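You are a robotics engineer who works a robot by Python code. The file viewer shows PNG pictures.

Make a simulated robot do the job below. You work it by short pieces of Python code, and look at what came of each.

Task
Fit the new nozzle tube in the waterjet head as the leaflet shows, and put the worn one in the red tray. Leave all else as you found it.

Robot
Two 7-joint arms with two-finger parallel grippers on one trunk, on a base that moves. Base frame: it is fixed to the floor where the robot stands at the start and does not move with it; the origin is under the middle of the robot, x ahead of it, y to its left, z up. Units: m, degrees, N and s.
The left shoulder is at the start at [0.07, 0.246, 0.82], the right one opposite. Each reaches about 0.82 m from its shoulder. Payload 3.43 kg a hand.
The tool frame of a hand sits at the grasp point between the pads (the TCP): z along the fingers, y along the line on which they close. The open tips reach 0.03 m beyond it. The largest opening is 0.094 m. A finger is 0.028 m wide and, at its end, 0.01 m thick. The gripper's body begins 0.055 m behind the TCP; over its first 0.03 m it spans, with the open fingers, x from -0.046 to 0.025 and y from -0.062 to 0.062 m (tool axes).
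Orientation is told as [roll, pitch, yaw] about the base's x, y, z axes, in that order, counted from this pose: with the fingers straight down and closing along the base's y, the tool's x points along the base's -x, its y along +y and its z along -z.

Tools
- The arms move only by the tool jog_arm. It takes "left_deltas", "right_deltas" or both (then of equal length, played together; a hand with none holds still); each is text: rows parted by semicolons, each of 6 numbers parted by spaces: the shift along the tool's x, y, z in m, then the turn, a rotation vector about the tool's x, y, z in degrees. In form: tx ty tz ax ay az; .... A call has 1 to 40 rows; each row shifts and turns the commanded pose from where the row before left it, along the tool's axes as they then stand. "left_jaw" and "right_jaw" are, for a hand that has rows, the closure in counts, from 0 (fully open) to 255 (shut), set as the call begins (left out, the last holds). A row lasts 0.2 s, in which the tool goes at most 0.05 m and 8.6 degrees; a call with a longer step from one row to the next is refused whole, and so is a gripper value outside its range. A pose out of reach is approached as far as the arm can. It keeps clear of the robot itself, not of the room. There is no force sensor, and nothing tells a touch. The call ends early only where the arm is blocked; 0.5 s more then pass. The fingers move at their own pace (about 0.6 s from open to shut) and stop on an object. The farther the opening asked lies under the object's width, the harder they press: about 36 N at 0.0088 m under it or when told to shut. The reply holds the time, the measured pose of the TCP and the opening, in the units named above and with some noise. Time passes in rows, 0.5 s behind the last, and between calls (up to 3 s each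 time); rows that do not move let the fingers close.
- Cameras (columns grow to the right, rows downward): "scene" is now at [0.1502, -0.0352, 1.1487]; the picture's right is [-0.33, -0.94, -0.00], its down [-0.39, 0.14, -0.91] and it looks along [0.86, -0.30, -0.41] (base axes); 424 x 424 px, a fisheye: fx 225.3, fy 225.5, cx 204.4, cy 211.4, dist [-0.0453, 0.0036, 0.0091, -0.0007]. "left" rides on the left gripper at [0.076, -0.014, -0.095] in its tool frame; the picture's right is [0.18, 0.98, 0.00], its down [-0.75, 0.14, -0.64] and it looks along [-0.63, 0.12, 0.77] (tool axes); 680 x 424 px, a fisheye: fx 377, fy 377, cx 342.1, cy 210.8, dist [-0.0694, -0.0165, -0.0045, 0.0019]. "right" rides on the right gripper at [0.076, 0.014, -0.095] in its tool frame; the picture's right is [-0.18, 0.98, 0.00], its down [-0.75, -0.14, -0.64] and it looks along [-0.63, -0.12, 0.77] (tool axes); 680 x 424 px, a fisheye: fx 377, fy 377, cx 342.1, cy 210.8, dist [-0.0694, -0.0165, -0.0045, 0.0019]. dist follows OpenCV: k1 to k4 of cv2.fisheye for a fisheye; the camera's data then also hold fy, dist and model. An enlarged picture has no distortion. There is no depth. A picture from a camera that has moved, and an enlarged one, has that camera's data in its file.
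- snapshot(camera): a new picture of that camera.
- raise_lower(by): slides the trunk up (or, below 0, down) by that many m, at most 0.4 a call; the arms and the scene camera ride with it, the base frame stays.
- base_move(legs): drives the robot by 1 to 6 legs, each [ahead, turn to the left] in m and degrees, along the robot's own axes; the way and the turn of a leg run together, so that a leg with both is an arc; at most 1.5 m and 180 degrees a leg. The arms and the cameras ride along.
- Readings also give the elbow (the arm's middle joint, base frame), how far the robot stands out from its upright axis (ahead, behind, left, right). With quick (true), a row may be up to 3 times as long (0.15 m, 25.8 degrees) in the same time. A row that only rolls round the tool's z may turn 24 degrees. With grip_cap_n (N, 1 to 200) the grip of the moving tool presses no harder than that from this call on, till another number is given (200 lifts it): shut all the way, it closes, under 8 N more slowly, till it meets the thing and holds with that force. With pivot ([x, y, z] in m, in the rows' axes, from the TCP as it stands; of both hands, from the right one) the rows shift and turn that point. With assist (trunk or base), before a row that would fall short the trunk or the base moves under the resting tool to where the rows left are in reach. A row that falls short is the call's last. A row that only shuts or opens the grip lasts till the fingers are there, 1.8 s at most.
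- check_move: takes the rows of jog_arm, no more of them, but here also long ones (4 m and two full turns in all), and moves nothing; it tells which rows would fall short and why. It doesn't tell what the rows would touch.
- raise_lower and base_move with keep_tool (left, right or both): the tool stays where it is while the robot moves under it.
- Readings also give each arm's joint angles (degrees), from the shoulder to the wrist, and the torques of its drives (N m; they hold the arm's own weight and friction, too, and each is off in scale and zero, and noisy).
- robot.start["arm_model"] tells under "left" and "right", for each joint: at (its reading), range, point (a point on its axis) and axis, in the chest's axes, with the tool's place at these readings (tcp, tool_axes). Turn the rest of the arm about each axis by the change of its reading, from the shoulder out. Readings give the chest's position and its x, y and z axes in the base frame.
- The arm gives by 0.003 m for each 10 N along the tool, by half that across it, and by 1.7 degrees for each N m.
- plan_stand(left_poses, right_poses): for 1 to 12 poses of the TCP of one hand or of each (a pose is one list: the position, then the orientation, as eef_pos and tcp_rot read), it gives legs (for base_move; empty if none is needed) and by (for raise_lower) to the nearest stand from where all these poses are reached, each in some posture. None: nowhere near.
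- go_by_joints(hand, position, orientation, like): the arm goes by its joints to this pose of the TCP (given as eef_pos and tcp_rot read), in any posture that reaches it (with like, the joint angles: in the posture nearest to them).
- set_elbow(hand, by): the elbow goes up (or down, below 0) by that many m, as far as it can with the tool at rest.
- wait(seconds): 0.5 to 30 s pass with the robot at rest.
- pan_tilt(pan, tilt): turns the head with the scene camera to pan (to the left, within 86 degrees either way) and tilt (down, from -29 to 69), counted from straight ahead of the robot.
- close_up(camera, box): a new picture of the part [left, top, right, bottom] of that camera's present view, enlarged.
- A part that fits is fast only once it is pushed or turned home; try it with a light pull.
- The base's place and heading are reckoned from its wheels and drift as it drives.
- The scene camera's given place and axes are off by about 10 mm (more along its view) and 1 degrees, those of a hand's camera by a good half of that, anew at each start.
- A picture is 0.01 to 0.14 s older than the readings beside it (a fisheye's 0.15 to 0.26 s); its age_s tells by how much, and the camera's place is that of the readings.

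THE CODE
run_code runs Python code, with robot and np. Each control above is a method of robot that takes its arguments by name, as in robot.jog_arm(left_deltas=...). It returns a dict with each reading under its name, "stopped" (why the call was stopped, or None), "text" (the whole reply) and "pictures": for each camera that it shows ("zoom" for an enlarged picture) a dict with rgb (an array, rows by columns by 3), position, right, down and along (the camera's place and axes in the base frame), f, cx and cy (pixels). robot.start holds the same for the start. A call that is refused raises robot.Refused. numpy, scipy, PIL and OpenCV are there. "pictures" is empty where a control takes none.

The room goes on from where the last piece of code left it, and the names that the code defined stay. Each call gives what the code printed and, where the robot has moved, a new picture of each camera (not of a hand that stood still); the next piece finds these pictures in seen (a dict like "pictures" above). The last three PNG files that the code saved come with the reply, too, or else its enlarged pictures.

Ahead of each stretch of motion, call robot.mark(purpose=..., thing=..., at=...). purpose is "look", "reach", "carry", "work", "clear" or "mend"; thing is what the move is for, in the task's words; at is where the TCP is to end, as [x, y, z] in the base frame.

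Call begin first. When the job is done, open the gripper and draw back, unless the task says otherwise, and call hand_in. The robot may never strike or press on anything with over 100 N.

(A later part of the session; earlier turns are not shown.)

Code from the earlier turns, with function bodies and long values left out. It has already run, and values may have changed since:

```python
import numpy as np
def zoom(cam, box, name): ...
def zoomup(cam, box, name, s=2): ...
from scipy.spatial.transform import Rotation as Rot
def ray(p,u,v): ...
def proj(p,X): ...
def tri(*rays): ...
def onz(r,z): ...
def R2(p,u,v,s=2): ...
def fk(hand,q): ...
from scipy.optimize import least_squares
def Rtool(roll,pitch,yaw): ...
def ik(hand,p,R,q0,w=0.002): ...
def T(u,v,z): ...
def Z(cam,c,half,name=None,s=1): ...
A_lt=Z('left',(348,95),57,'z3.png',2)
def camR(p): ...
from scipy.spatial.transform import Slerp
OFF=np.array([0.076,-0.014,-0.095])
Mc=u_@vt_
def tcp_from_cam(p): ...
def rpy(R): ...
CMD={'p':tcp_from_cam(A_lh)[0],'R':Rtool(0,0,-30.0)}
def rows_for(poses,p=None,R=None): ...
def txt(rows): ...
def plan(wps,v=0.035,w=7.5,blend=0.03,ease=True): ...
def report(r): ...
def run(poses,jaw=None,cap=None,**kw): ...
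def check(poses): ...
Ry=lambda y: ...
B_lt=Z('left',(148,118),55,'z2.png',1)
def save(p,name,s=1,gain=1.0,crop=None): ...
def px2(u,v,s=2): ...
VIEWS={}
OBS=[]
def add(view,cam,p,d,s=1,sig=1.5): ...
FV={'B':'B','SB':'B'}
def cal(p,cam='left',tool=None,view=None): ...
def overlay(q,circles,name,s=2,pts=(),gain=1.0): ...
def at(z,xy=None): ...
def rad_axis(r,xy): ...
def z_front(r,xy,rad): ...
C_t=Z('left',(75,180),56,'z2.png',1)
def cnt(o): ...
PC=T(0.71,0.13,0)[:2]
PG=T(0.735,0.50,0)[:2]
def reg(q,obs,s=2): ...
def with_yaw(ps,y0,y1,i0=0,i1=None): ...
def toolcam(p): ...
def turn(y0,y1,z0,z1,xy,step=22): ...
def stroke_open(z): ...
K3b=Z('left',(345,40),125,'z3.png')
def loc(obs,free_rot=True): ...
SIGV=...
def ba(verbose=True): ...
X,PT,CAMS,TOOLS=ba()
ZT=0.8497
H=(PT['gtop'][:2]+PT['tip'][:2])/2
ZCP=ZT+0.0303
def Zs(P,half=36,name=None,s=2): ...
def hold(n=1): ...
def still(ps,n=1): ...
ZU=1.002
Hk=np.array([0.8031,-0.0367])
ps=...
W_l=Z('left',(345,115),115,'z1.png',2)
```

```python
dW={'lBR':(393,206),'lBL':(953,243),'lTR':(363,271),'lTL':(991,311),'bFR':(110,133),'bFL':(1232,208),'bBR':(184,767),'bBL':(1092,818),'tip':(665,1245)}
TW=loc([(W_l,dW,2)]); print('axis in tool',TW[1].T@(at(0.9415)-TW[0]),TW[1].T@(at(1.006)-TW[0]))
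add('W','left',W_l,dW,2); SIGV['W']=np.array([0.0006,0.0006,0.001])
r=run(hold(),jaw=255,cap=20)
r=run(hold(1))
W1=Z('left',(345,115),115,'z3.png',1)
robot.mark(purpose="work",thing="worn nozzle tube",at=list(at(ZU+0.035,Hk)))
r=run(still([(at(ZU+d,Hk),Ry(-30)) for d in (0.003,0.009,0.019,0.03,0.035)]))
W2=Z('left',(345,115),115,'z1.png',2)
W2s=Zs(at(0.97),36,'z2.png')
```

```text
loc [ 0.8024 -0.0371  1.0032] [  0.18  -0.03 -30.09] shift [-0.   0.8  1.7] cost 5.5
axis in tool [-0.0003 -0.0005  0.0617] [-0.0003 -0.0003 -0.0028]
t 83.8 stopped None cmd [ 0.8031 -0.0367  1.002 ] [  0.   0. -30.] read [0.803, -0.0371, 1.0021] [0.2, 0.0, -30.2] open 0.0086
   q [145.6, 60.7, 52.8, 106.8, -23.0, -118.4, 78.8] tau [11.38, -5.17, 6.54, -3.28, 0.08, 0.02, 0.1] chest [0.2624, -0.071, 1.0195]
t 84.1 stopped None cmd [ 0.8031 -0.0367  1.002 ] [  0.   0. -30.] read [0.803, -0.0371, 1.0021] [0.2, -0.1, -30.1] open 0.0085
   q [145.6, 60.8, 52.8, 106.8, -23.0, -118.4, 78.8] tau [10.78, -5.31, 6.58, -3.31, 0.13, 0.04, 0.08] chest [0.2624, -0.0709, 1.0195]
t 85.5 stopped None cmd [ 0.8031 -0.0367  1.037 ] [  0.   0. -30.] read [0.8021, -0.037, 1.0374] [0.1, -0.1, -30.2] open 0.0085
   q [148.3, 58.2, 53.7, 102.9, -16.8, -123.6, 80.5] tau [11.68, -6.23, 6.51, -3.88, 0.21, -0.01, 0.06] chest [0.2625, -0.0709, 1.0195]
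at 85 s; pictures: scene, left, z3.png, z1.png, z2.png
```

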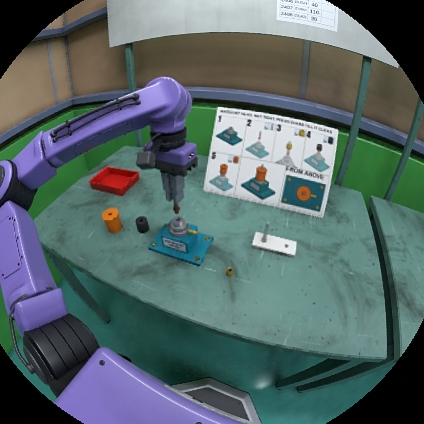

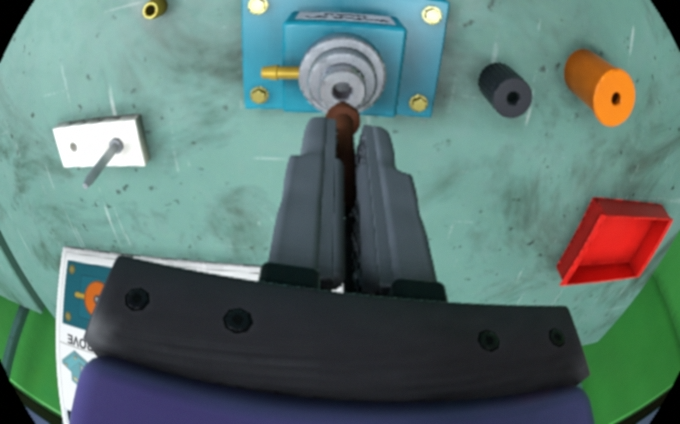

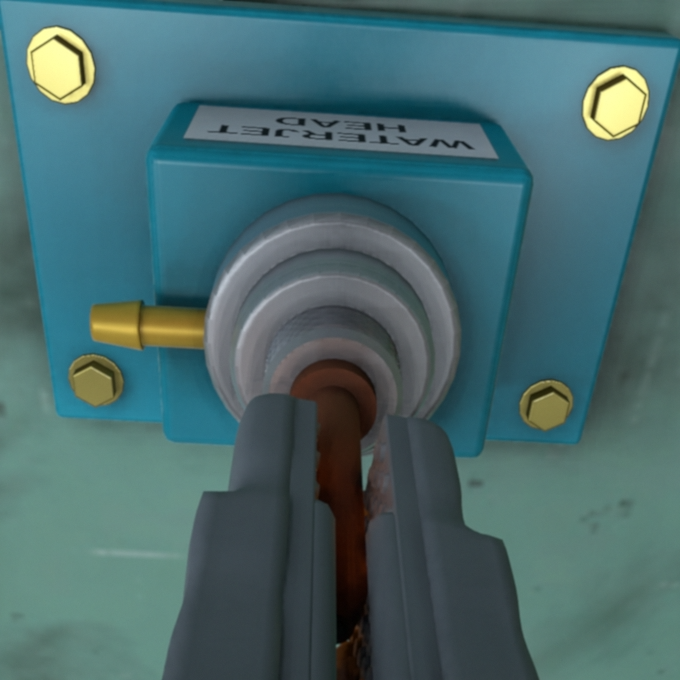

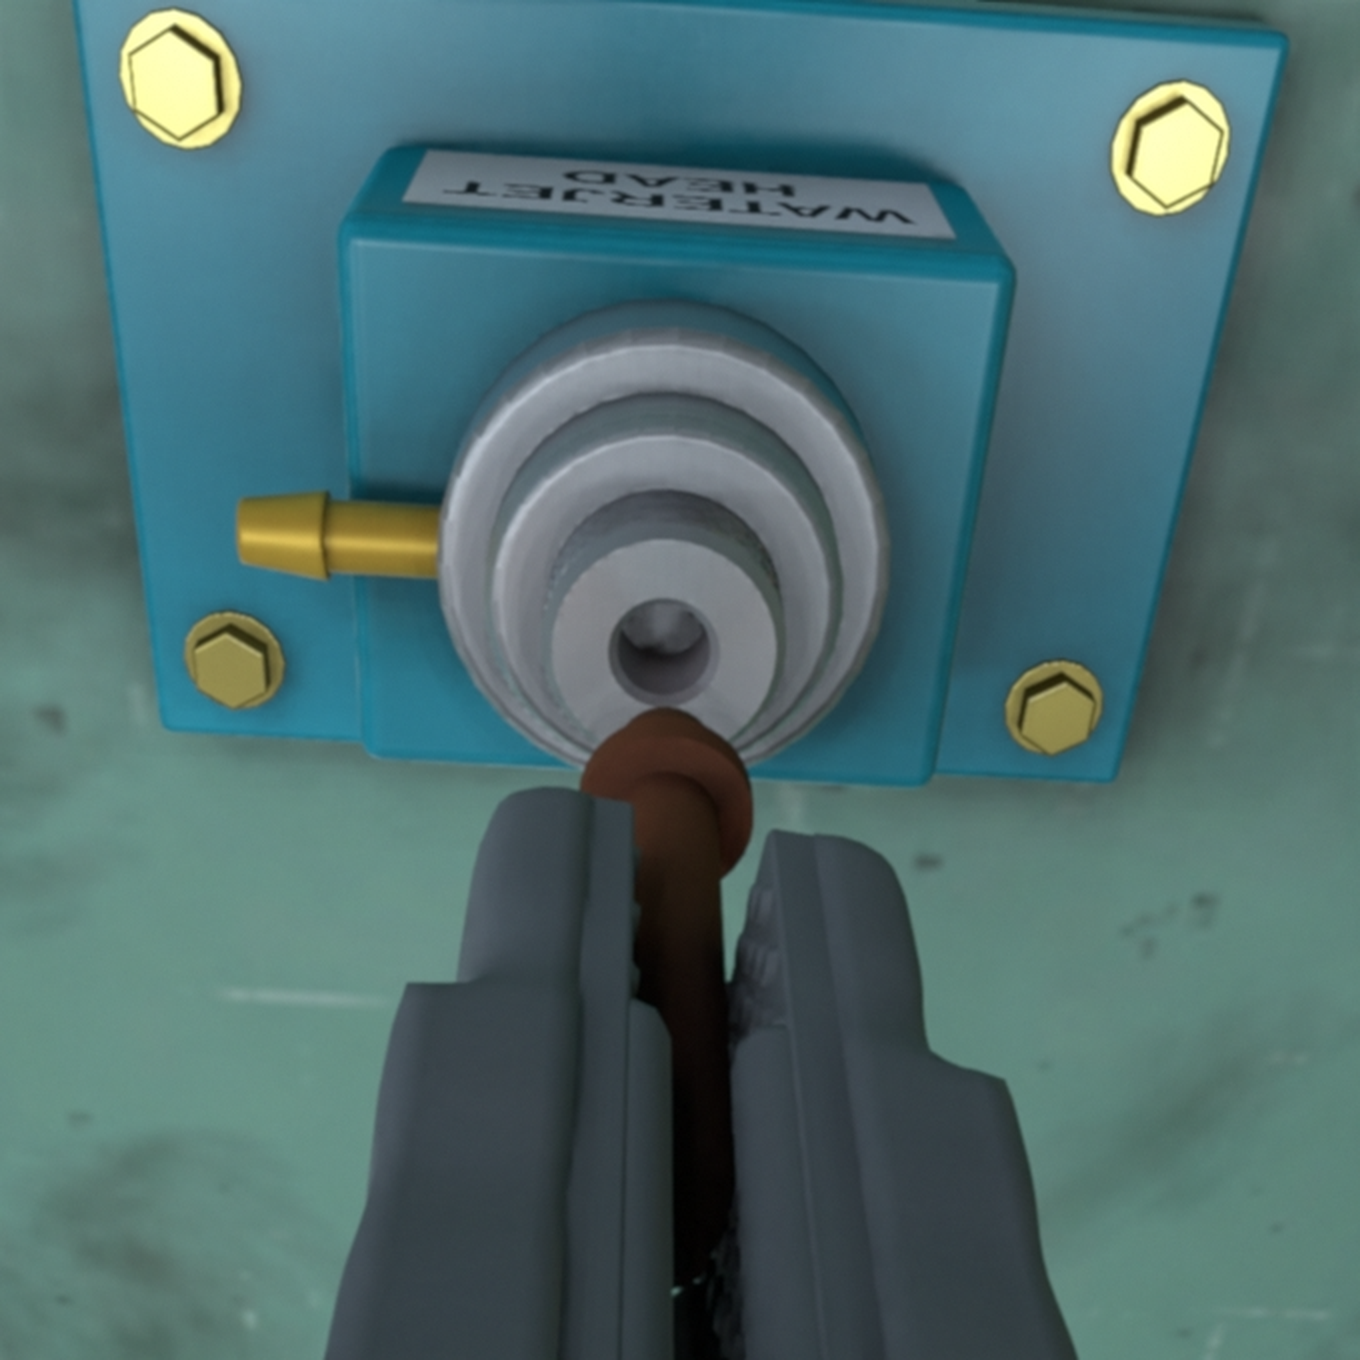

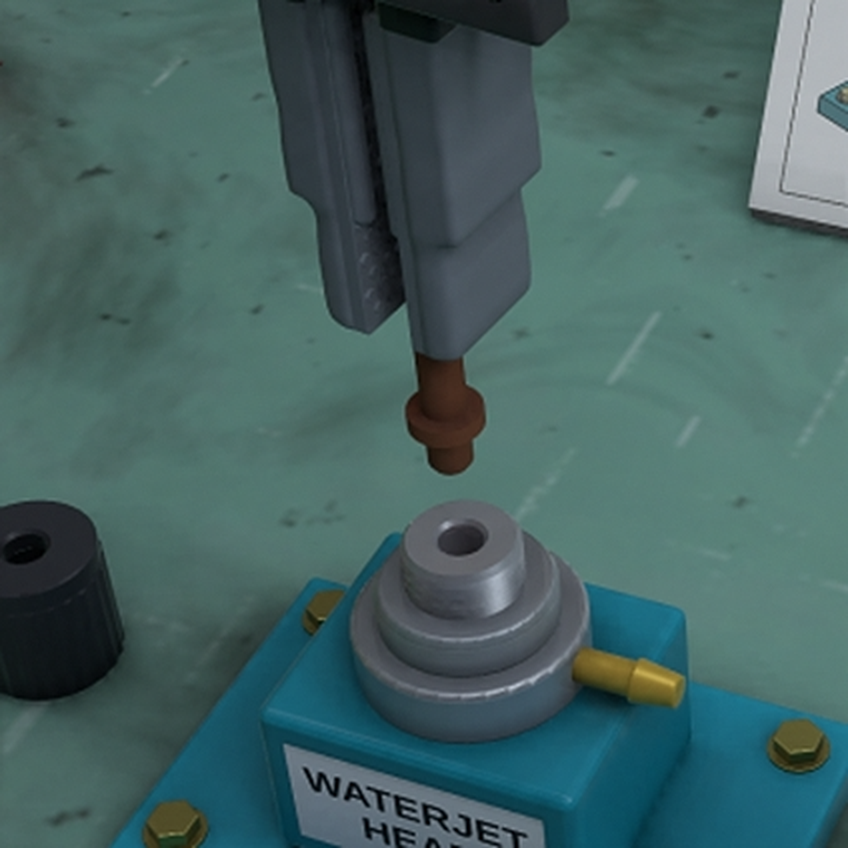

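```python
dW2={'lBR':(428,151),'lBL':(923,183),'lTR':(402,201),'lTL':(956,237),'bFR':(174,85),'bFL':(1179,153),'bBR':(231,669),'bBL':(1057,719),'bore':(664,649)}
add('W2','left',W2,dW2,2)
add('S2','scene',W2s,{'bore':(463,538),'bBR':(799,737),'bFL':(174,820),'lTL':(283,743)},2,1)
PT['bore']=at(0.9415)
X,PT,CAMS,TOOLS=ba(False); H=(PT['gtop'][:2]+PT['tip'][:2])/2
for k in ('tip','gtop','bore','ntip','hole','sp1'): print(k,PT[k])
print('W2',TOOLS['W2'][0],'W',TOOLS['W'][0],X[:3]*1000)
trc=np.mean([PT[k] for k in ('tFR','tFL','tBL','tBR')],axis=0)
Rt=Rtool(0,-52,12); dirh=np.array([np.cos(np.radians(12)),np.sin(np.radians(12)),0])
foot=np.r_[trc[:2],0.858]+0.026*dirh; Pt=foot-Rt[:,2]*0.0715
cam=Pt+Rt@np.array([0.09,-0.014,-0.10]); print('tray centre',trc,'TCP',Pt,'cam',cam,'cam-guard',np.linalg.norm(cam[:2]-PG))
Rm=Slerp([0,1],Rot.from_matrix(np.array([Ry(-30),Rt])))
ps=still(plan([(np.array([0.95,0.10,1.045]),Rm(0.5).as_matrix()),(Pt+[-0.005,0,0.065],Rt),(Pt,Rt)],v=0.035,blend=0.03))
for p,R in ps: print(p,rpy(R).round(0),'foot',p+R[:,2]*0.0715,'cam',p+R@np.array([0.09,-0.014,-0.10]))
c=check(ps)
```

```text
tip [ 0.8025 -0.0374  1.0062]
gtop [ 0.8025 -0.0374  0.9757]
bore [ 0.803  -0.0376  0.9403]
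ntip [ 0.796  -0.2597  0.9287]
hole [ 0.7714 -0.3189  0.8634]
sp1 [ 0.74   -0.2913  0.8498]
W2 [ 0.802  -0.0371  1.0372] W [ 0.8025 -0.0371  1.0031] [-1.312  -0.8168  0.8581]
tray centre [1.1188 0.2487 0.8826] TCP [1.0891 0.2424 0.902 ] cam [0.9608 0.2008 0.8927] cam-guard 0.09304694683033736
[ 0.815  -0.0256  1.0377] [  1.  -2. -28.] foot [ 0.8177 -0.026   0.9662] cam [0.7256 0.0055 1.1342]
[ 0.8389 -0.0034  1.039 ] [  2.  -6. -25.] foot [ 0.8469 -0.0043  0.9679] cam [0.7409 0.0236 1.1282]
[0.8628 0.0188 1.0403] [  3. -10. -22.] foot [0.8761 0.0177 0.97  ] cam [0.7571 0.0412 1.1216]
[0.8867 0.0411 1.0416] [  4. -15. -19.] foot [0.9052 0.04   0.9725] cam [0.7741 0.0582 1.1146]
[0.9105 0.0633 1.0429] [  5. -19. -16.] foot [0.9343 0.0625 0.9754] cam [0.7921 0.0749 1.1071]
[0.9344 0.0855 1.0439] [  5. -23. -13.] foot [0.963  0.0854 0.9784] cam [0.811  0.0911 1.099 ]
[0.957  0.1077 1.0396] [  6. -27. -10.] foot [0.9903 0.1085 0.9764] cam [0.8297 0.107  1.0855]
[0.978  0.1297 1.0287] [  5. -31.  -7.] foot [1.0157 0.1318 0.968 ] cam [0.8481 0.1228 1.0655]
[0.9988 0.1518 1.0166] [  5. -36.  -4.] foot [1.0406 0.1553 0.9587] cam [0.8671 0.1383 1.0443]
[1.0196 0.1739 1.0045] [  5. -40.  -1.] foot [1.0652 0.179  0.9497] cam [0.8872 0.1536 1.023 ]
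[1.0404 0.196  0.9924] [  4. -44.   3.] foot [1.0894 0.203  0.9409] cam [0.9082 0.1689 1.0018]
[1.0612 0.218  0.9804] [  2. -48.   7.] foot [1.1133 0.2272 0.9323] cam [0.9303 0.184  0.9807]
[1.0787 0.2361 0.9646] [  0. -52.  11.] foot [1.1335 0.2476 0.9201] cam [0.95   0.1952 0.9561]
[1.0864 0.2424 0.9378] [ -0. -52.  12.] foot [1.1415 0.2541 0.8938] cam [0.958  0.2008 0.9285]
[1.0883 0.2424 0.9134] [ -0. -52.  12.] foot [1.1434 0.2541 0.8694] cam [0.9599 0.2008 0.9041]
[1.0891 0.2424 0.902 ] [ -0. -52.  12.] foot [1.1442 0.2541 0.858 ] cam [0.9608 0.2008 0.8927]
[1.0891 0.2424 0.902 ] [ -0. -52.  12.] foot [1.1442 0.2541 0.858 ] cam [0.9608 0.2008 0.8927]
17 rows: every row is in reach
at 85 s; pictures: scene
```

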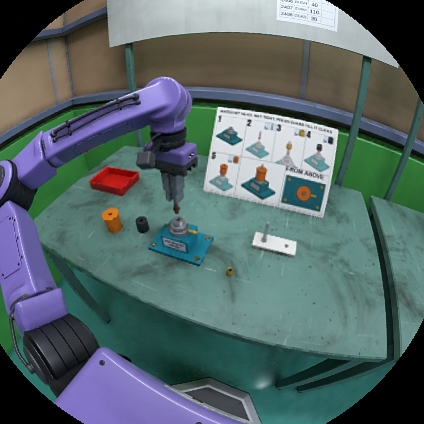

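```python
robot.mark(purpose="carry",thing="worn nozzle tube",at=list(Pt))
r=run(ps); print(r['left_elbow'])
T1=Z('left',(345,140),140,'z1.png')
T1s=Zs(trc,40,'z2.png')
```

```text
t 89.1 stopped None cmd [1.0891 0.2424 0.902 ] [  0. -52.  12.] read [1.0894, 0.2426, 0.9024] [0.3, -51.8, 11.9] open 0.0085
   q [135.3, 85.1, 41.3, 83.0, -110.5, -58.1, 69.8] tau [10.03, -10.66, 8.41, -0.59, -0.43, 0.39, 0.02] chest [0.2625, -0.0708, 1.0198]
[0.632, 0.3322, 1.0385]
at 89 s; pictures: scene, left, z1.png, z2.png
```

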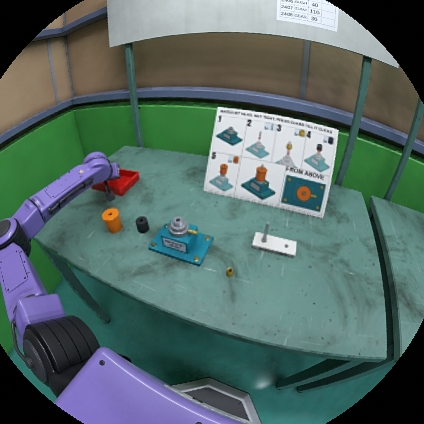

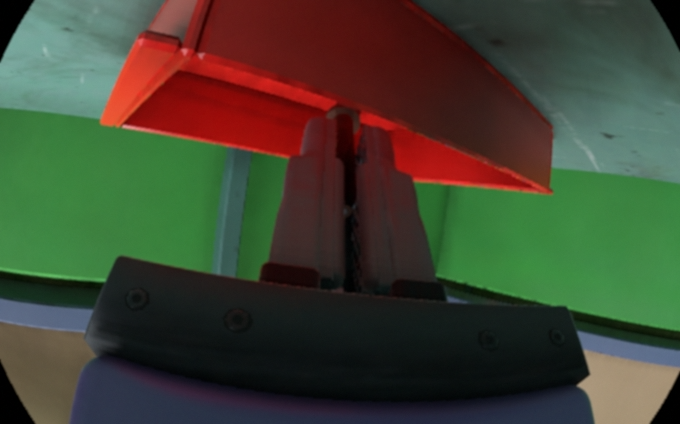

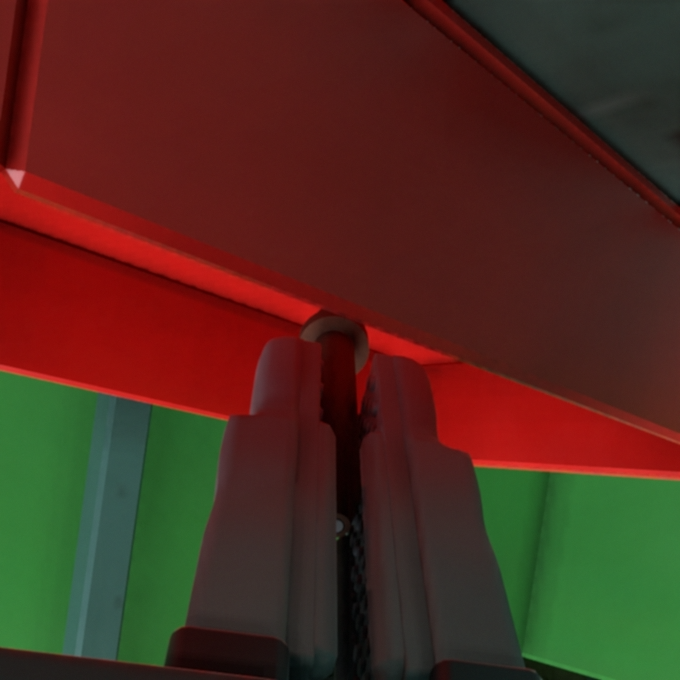

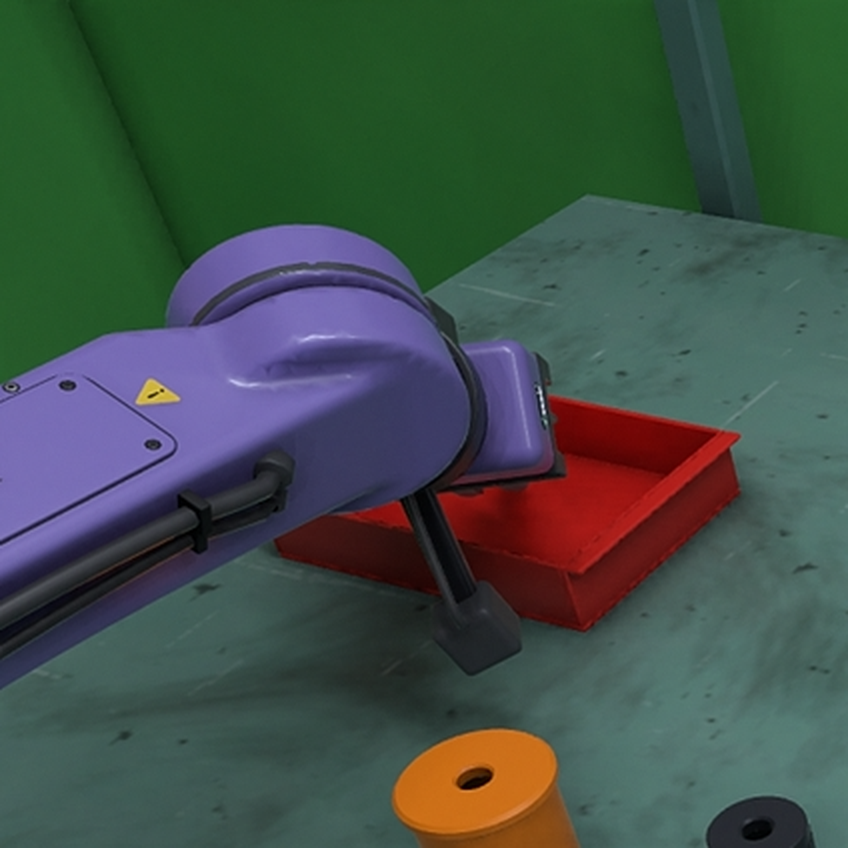

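```python
robot.mark(purpose="clear",thing="worn nozzle tube",at=list(Pt+[-0.02,-0.005,0.08]))
r=run(hold(),jaw=cnt(0.036),cap=200)
NT=PT['ntip'][:2]+np.array([0.0004,0.0004]); ZNT=0.9245
ps=still(plan([(Pt+[-0.015,-0.003,0.085],Rm(0.92).as_matrix()),(np.array([0.90,-0.06,1.05]),Rm(0.3).as_matrix()),(at(0.995,NT),Ry(-30)),(at(ZNT,NT),Ry(-30))],v=0.04,blend=0.03),2)
for p,R in ps: print(p,rpy(R).round(0),'cam',p+R@np.array([0.09,-0.014,-0.10]))
c=check(ps)
robot.mark(purpose="reach",thing="new nozzle tube",at=list(at(ZNT,NT)))
r=run(ps)
U_l=Z('left',(300,130),130,'z1.png',2)
U_tray=Zs(trc,36,'z2.png')
U_s=Zs(at(0.89,NT),36,'z3.png')
```

```text
t 89.7 stopped None cmd [1.0891 0.2424 0.902 ] [  0. -52.  12.] read [1.0894, 0.2423, 0.9021] [0.3, -52.3, 11.9] open 0.0356
   q [135.3, 85.3, 41.2, 83.3, -111.4, -57.6, 70.3] tau [10.56, -10.29, 8.32, -0.92, -0.25, 0.34, 0.01] chest [0.2624, -0.0708, 1.0198]
[1.0857 0.2417 0.9216] [  1. -51.  11.] cam [0.9567 0.2017 0.9143]
[1.0787 0.2402 0.9607] [  2. -49.   9.] cam [0.9486 0.2035 0.9576]
[1.0669 0.2263 0.9875] [  3. -47.   6.] cam [0.9356 0.1939 0.9898]
[1.048  0.1944 0.9965] [  4. -43.   2.] cam [0.9157 0.1682 1.007 ]
[1.0283 0.1605 1.0036] [  5. -40.  -1.] cam [0.8958 0.1405 1.0224]
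[1.0086 0.1267 1.0107] [  5. -36.  -4.] cam [0.8768 0.1128 1.0378]
[0.9889 0.0929 1.0178] [  5. -32.  -7.] cam [0.8586 0.0849 1.0532]
[0.9692 0.059  1.025 ] [  6. -28. -10.] cam [0.8412 0.0568 1.0686]
[0.9495 0.0252 1.0321] [  5. -25. -12.] cam [0.8246 0.0285 1.0838]
[ 0.9299 -0.0087  1.0392] [  5. -21. -15.] cam [ 0.8088 -0.      1.0989]
[ 0.9102 -0.0425  1.046 ] [  5. -17. -17.] cam [ 0.7938 -0.0289  1.1135]
[ 0.8914 -0.0766  1.045 ] [  4. -14. -20.] cam [ 0.7796 -0.0588  1.119 ]
[ 0.8736 -0.1109  1.036 ] [  3. -11. -22.] cam [ 0.766  -0.0898  1.1153]
[ 0.8557 -0.1451  1.0265] [  3.  -9. -23.] cam [ 0.7529 -0.121   1.111 ]
[ 0.8379 -0.1794  1.017 ] [  2.  -6. -25.] cam [ 0.7401 -0.1524  1.1064]
[ 0.8201 -0.2137  1.0076] [  1.  -3. -27.] cam [ 0.7276 -0.184   1.1017]
[ 0.8033 -0.246   0.9963] [  0.  -1. -29.] cam [ 0.7165 -0.2138  1.0949]
[ 0.7964 -0.2592  0.9682] [  0.   0. -30.] cam [ 0.7115 -0.2263  1.0682]
[ 0.7964 -0.2593  0.9384] [  0.   0. -30.] cam [ 0.7115 -0.2264  1.0384]
[ 0.7964 -0.2593  0.9245] [  0.   0. -30.] cam [ 0.7115 -0.2264  1.0245]
[ 0.7964 -0.2593  0.9245] [  0.   0. -30.] cam [ 0.7115 -0.2264  1.0245]
[ 0.7964 -0.2593  0.9245] [  0.   0. -30.] cam [ 0.7115 -0.2264  1.0245]
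22 rows: every row is in reach
t 94.4 stopped None cmd [ 0.7964 -0.2593  0.9245] [  0.   0. -30.] read [0.795, -0.2587, 0.9231] [0.0, 0.0, -29.9] open 0.0356
   q [121.0, 23.0, 61.6, 80.9, -29.6, -97.6, 78.1] tau [16.29, 0.5, 6.45, -4.56, 0.05, 0.14, 0.02] chest [0.2622, -0.071, 1.0197]
at 94 s; pictures: scene, left, z1.png, z2.png, z3.png
```

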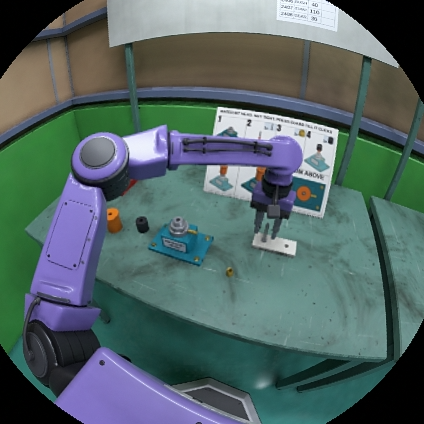

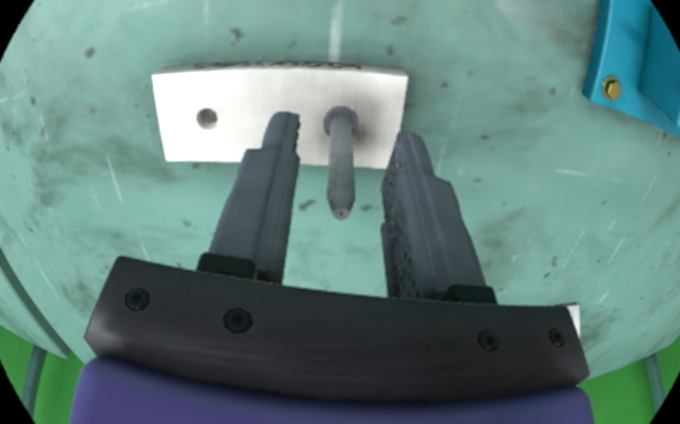

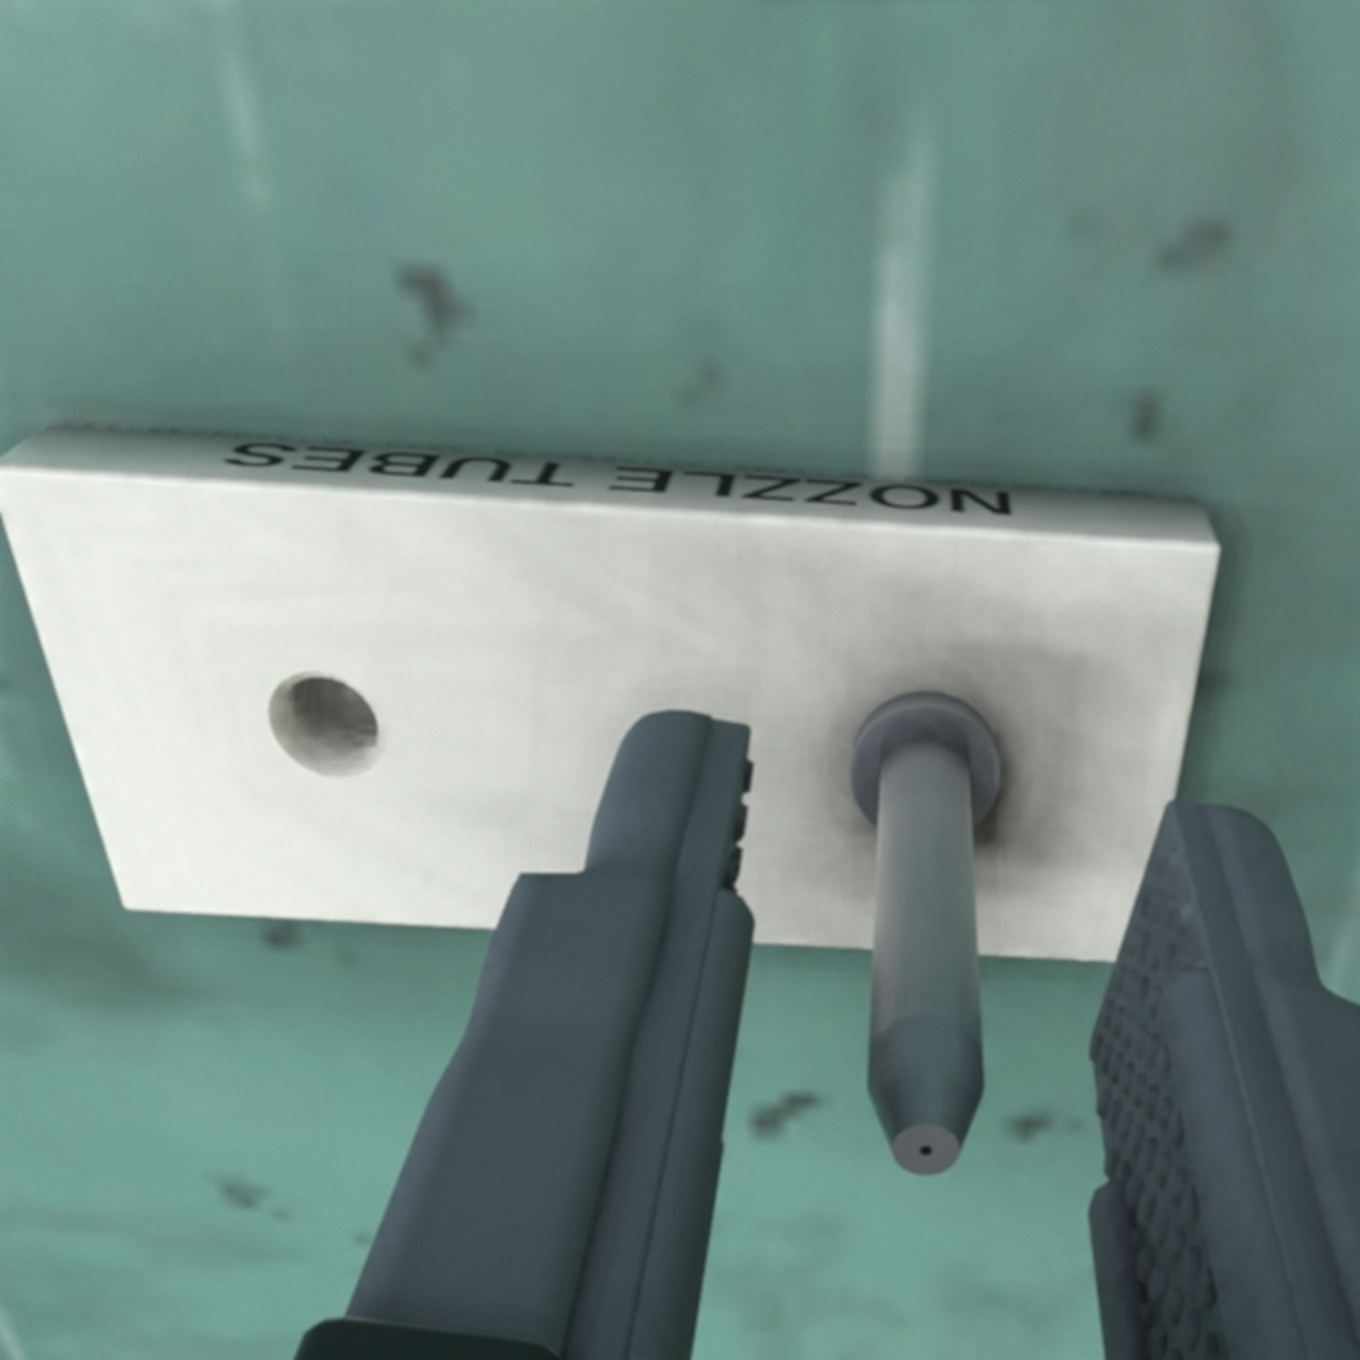

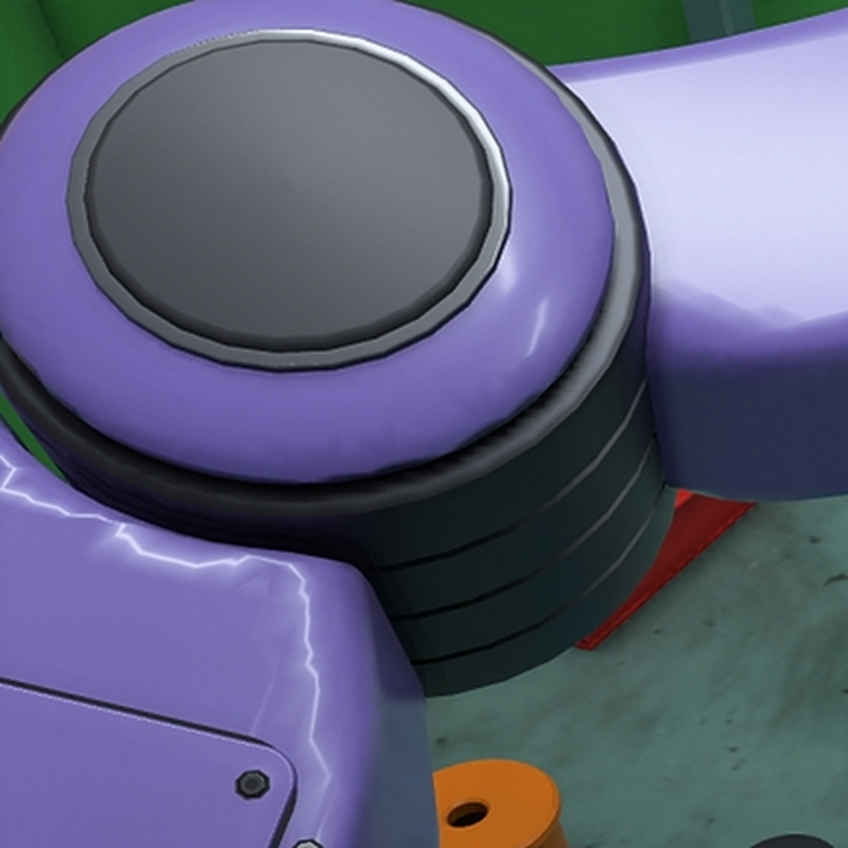

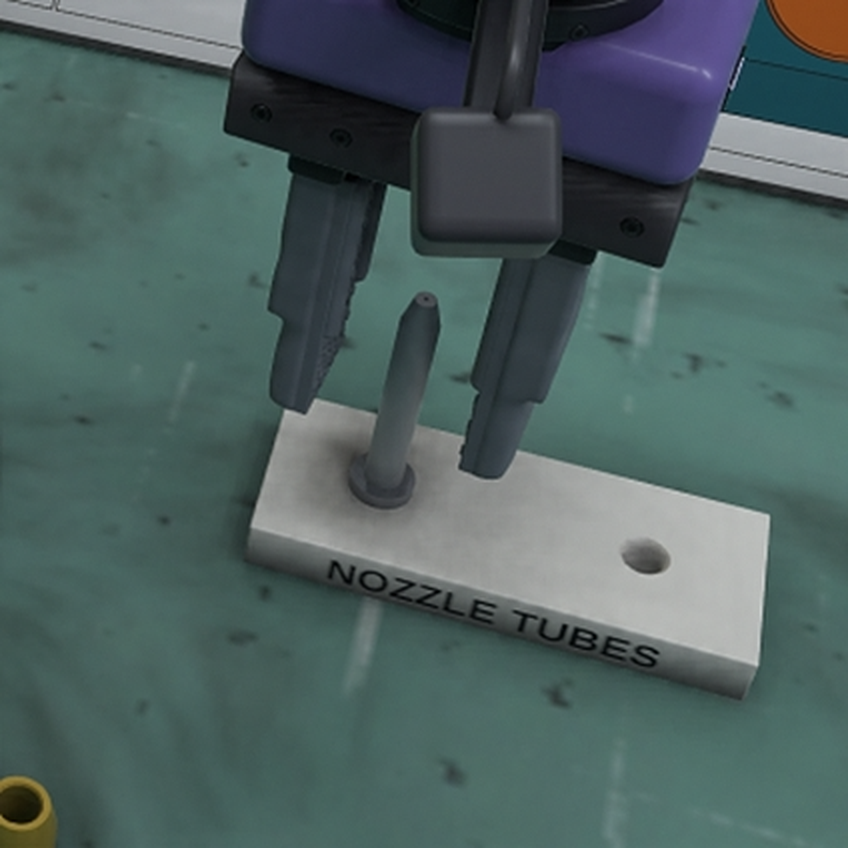

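```python
TU=loc([(U_l,{'ntip':(926,1150),'hole':(323,724),'hFL':(1220,546),'hBR':(125,908),'sp1':(434,297),'sp2':(1145,420)},2)])
print('tip in tool',TU[1].T@(PT['ntip']-TU[0]))
def fit_circle(q,pts,rad,s=2,z=None,x0=(0,0,0.05)):
    rays=[ray(q,*px2(*uv,s)) for uv in pts]
    def res(x):
        zz=x[2] if z is None else z
        return [ (np.linalg.norm(onz(r,zz)[:2]-x[:2])-(rad if z is None else x[2]))*1000 for r in rays]
    xx=np.array(x0,float); 
    if z is not None: xx[2]=rad
    s_=least_squares(res,xx,x_scale=0.001); return s_.x
print('worn collar top',fit_circle(toolcam(W_l),[(576,808),(663,728),(750,808),(600,755),(725,753),(600,862),(726,862)],0.008,z=0.0577))
zc=(TU[0][2]-0.8634-0.004)
print('new collar top',zc,fit_circle(toolcam(U_l),[(851,775),(926,706),(1001,775),(872,727),(980,727),(872,822),(980,822)],0.008,z=zc))
print('worn tip',onz(R2(toolcam(W_l),665,1245),-0.003),'new tip',onz(R2(toolcam(U_l),926,1150),zc-0.0607))
```

```text
loc [ 0.7945 -0.2584  0.9247] [  0.11   0.02 -29.99] shift [-0.4  0.7 -0.1] cost 12.4
tip in tool [-0.002  -0.0004 -0.004 ]
worn collar top [ 0.     -0.0003  0.0078]
new collar top 0.05732343080047442 [-0.002  -0.0004  0.008 ]
worn tip [-0.0002 -0.0002 -0.003 ] new tip [-0.0023 -0.0003 -0.0034]
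at 94 s; pictures: none, as the robot has not moved
```

```python
NT2=NT+(Ry(-30)@np.array([-0.002,-0.0004,0]))[:2]
robot.mark(purpose="reach",thing="new nozzle tube",at=list(at(ZNT,NT2)))
r=run([(at(ZNT,NT2),Ry(-30))]*6,jaw=255,cap=20)
print(r['left_opening'])
U1=Z('left',(345,115),115,'z3.png',1)
if r['left_opening']>0.0095: r=run(hold(2))
ps=still([(at(ZNT+d,NT2),Ry(-30)) for d in (0.003,0.010,0.022)])
CM=dict(CMD); CMD['p']=at(ZNT+0.022,NT2)
ps=ps[:3]+still(plan([(at(1.0,NT2),Ry(-30)),(at(1.05,Hk+(NT2-Hk)*0.45),Ry(-30)),(at(1.048,Hk),Ry(-30)),(at(1.022,Hk),Ry(-30))],v=0.033,blend=0.02),2)
CMD.update(CM)
for p,R in ps: print(p,np.linalg.norm(p[:2]-H).round(3),'foot z',(p[2]-0.072).round(3))
robot.mark(purpose="carry",thing="new nozzle tube",at=list(at(ZU,Hk)))
r=run(ps)
V_l=Z('left',(345,115),115,'z1.png',2)
V_s=Zs(at(0.97),36,'z2.png')
```

```text
t 95.7 stopped None cmd [ 0.7979 -0.2606  0.9245] [  0.   0. -30.] read [0.7971, -0.2613, 0.9249] [0.0, 0.1, -29.9] open 0.0092
   q [120.8, 22.6, 61.5, 80.0, -29.4, -97.7, 77.7] tau [17.42, 0.21, 6.49, -4.49, 0.24, -0.01, 0.03] chest [0.2624, -0.071, 1.0197]
0.0092
[ 0.7979 -0.2606  0.9275] 0.223 foot z 0.856
[ 0.7979 -0.2606  0.9345] 0.223 foot z 0.862
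[ 0.7979 -0.2606  0.9465] 0.223 foot z 0.874
[ 0.7979 -0.2606  0.9628] 0.223 foot z 0.891
[ 0.798  -0.2579  0.9936] 0.22 foot z 0.922
[ 0.7985 -0.2346  1.0106] 0.197 foot z 0.939
[ 0.7992 -0.2044  1.0228] 0.167 foot z 0.951
[ 0.7999 -0.1742  1.0351] 0.137 foot z 0.963
[ 0.8006 -0.1438  1.0465] 0.106 foot z 0.975
[ 0.8014 -0.1118  1.0495] 0.074 foot z 0.977
[ 0.8021 -0.0792  1.0488] 0.042 foot z 0.977
[ 0.8029 -0.0468  1.048 ] 0.009 foot z 0.976
[ 0.8031 -0.0367  1.0334] 0.001 foot z 0.961
[ 0.8031 -0.0367  1.022 ] 0.001 foot z 0.95
[ 0.8031 -0.0367  1.022 ] 0.001 foot z 0.95
[ 0.8031 -0.0367  1.022 ] 0.001 foot z 0.95
t 99.0 stopped None cmd [ 0.8031 -0.0367  1.022 ] [  0.   0. -30.] read [0.8031, -0.0358, 1.0228] [-0.1, 0.1, -29.9] open 0.0084
   q [146.7, 59.6, 54.0, 104.5, -19.3, -122.0, 80.4] tau [10.88, -6.31, 6.79, -3.57, 0.1, 0.14, 0.06] chest [0.2624, -0.0708, 1.0191]
at 99 s; pictures: scene, left, z3.png, z1.png, z2.png
```

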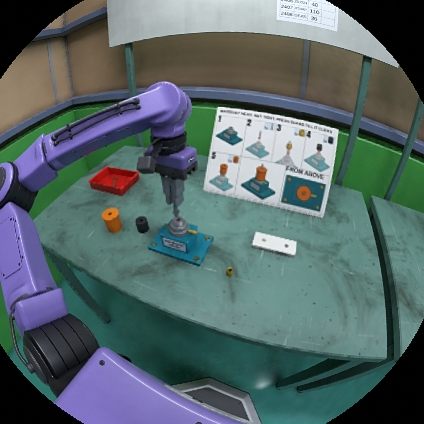

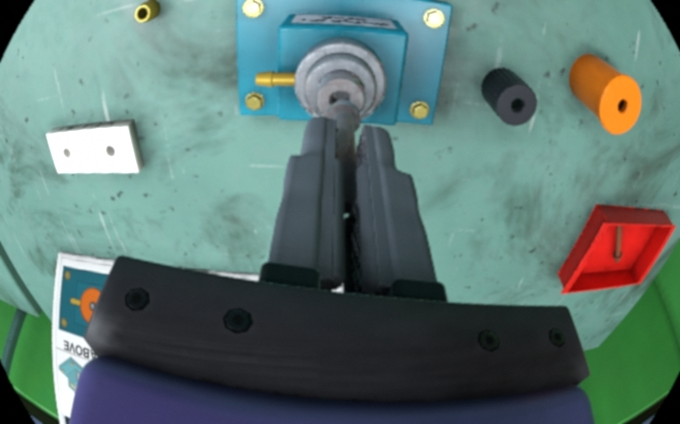

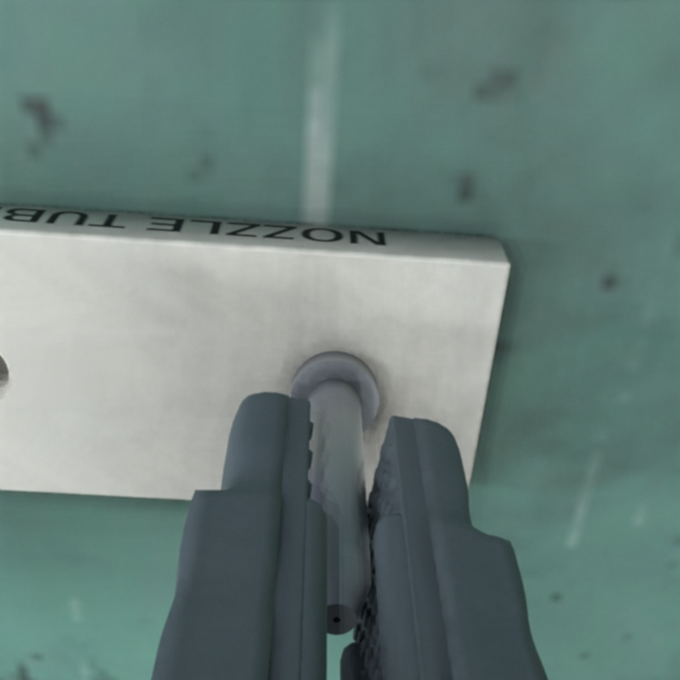

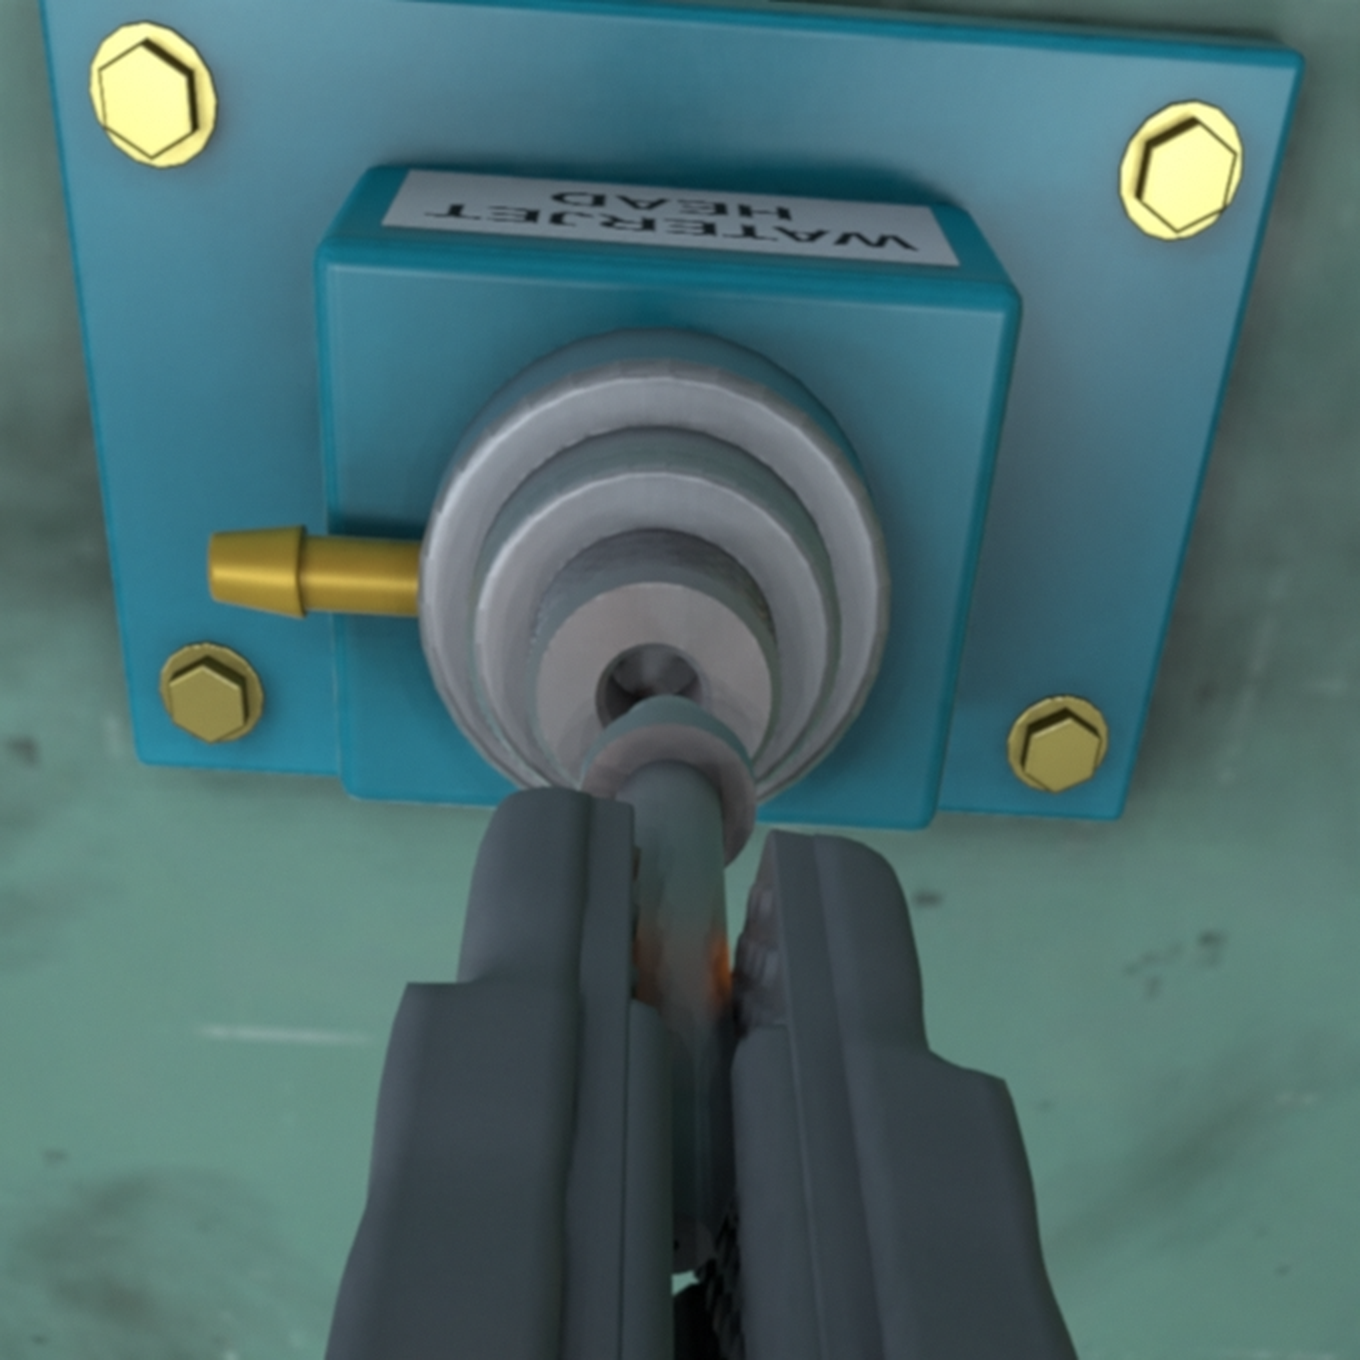

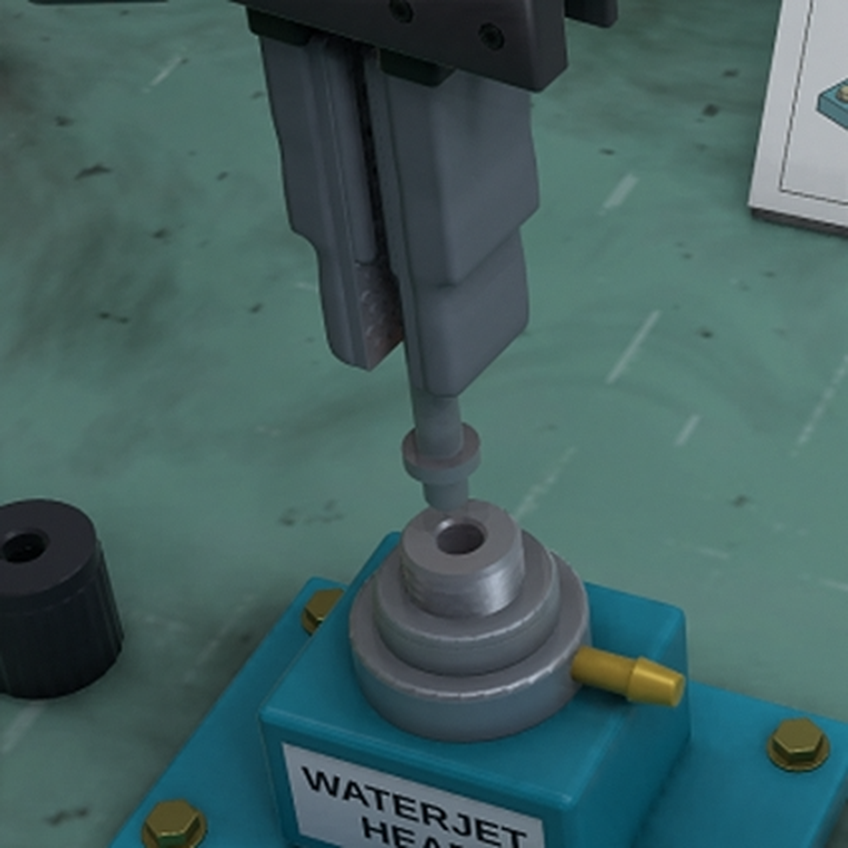

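```python
TV=loc([(V_l,{'lBR':(411,170),'lBL':(928,207),'lTR':(382,225),'lTL':(959,264),'bFR':(146,100),'bFL':(1188,177),'bBR':(207,702),'bBL':(1062,756)},2)])
print('axis in tool',TV[1].T@(at(0.9412)-TV[0]))
print('bore in tool (picture)',onz(R2(toolcam(V_l),652,697),TV[0][2]-0.9412))
print('W2 bore in tool',onz(R2(toolcam(W2),664,649),TOOLS['W2'][0][2]-0.9412),TOOLS['W2'][1].T@(at(0.9412)-TOOLS['W2'][0]))
print('worn collar held',fit_circle(toolcam(W2),[(667,737),(752,816),(603,765),(730,763),(735,866),(586,792)],0.008,z=0.0569))
print('new collar held',fit_circle(toolcam(V_l),[(669,724),(755,803),(605,752),(733,750),(738,853),(587,782)],0.008,z=0.0575))
overlay(toolcam(V_l),[([0.0005,0.0003,0.0575],0.008),([0.0005,0.0003,0.0615],0.008),([0.0005,0.0003,0.0715],0.0042)],'z1.png',2,gain=1.2)
qs=reg(cal(V_s,'scene'),[(at(0.9412),(461,538))])
print('scene: collar',R2(qs,441,447), rad_axis(R2(qs,441,446),H), 'stub',rad_axis(R2(qs,447,500),H))
```

```text
loc [ 0.8025 -0.0363  1.0239] [  0.09  -0.03 -29.91] shift [0.1 0.1 0.5] cost 1.7
axis in tool [-0.0005 -0.0011  0.0827]
bore in tool (picture) [-0.0003 -0.0013  0.0827]
W2 bore in tool [-0.0005 -0.      0.096 ] [-0.0005 -0.0001  0.096 ]
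worn collar held [-0.0004  0.0002  0.0077]
new collar held [0.0006 0.0002 0.0077]
reg [0.8323 0.6085]
scene: collar (array([ 0.406 , -0.0964,  1.3047]), array([ 0.7557,  0.1157, -0.6446])) (np.float64(0.0017330788014881455), np.float64(0.9670071346993544)) stub (np.float64(0.0018920813574797588), np.float64(0.952237271650096))
at 99 s; pictures: z1.png
```

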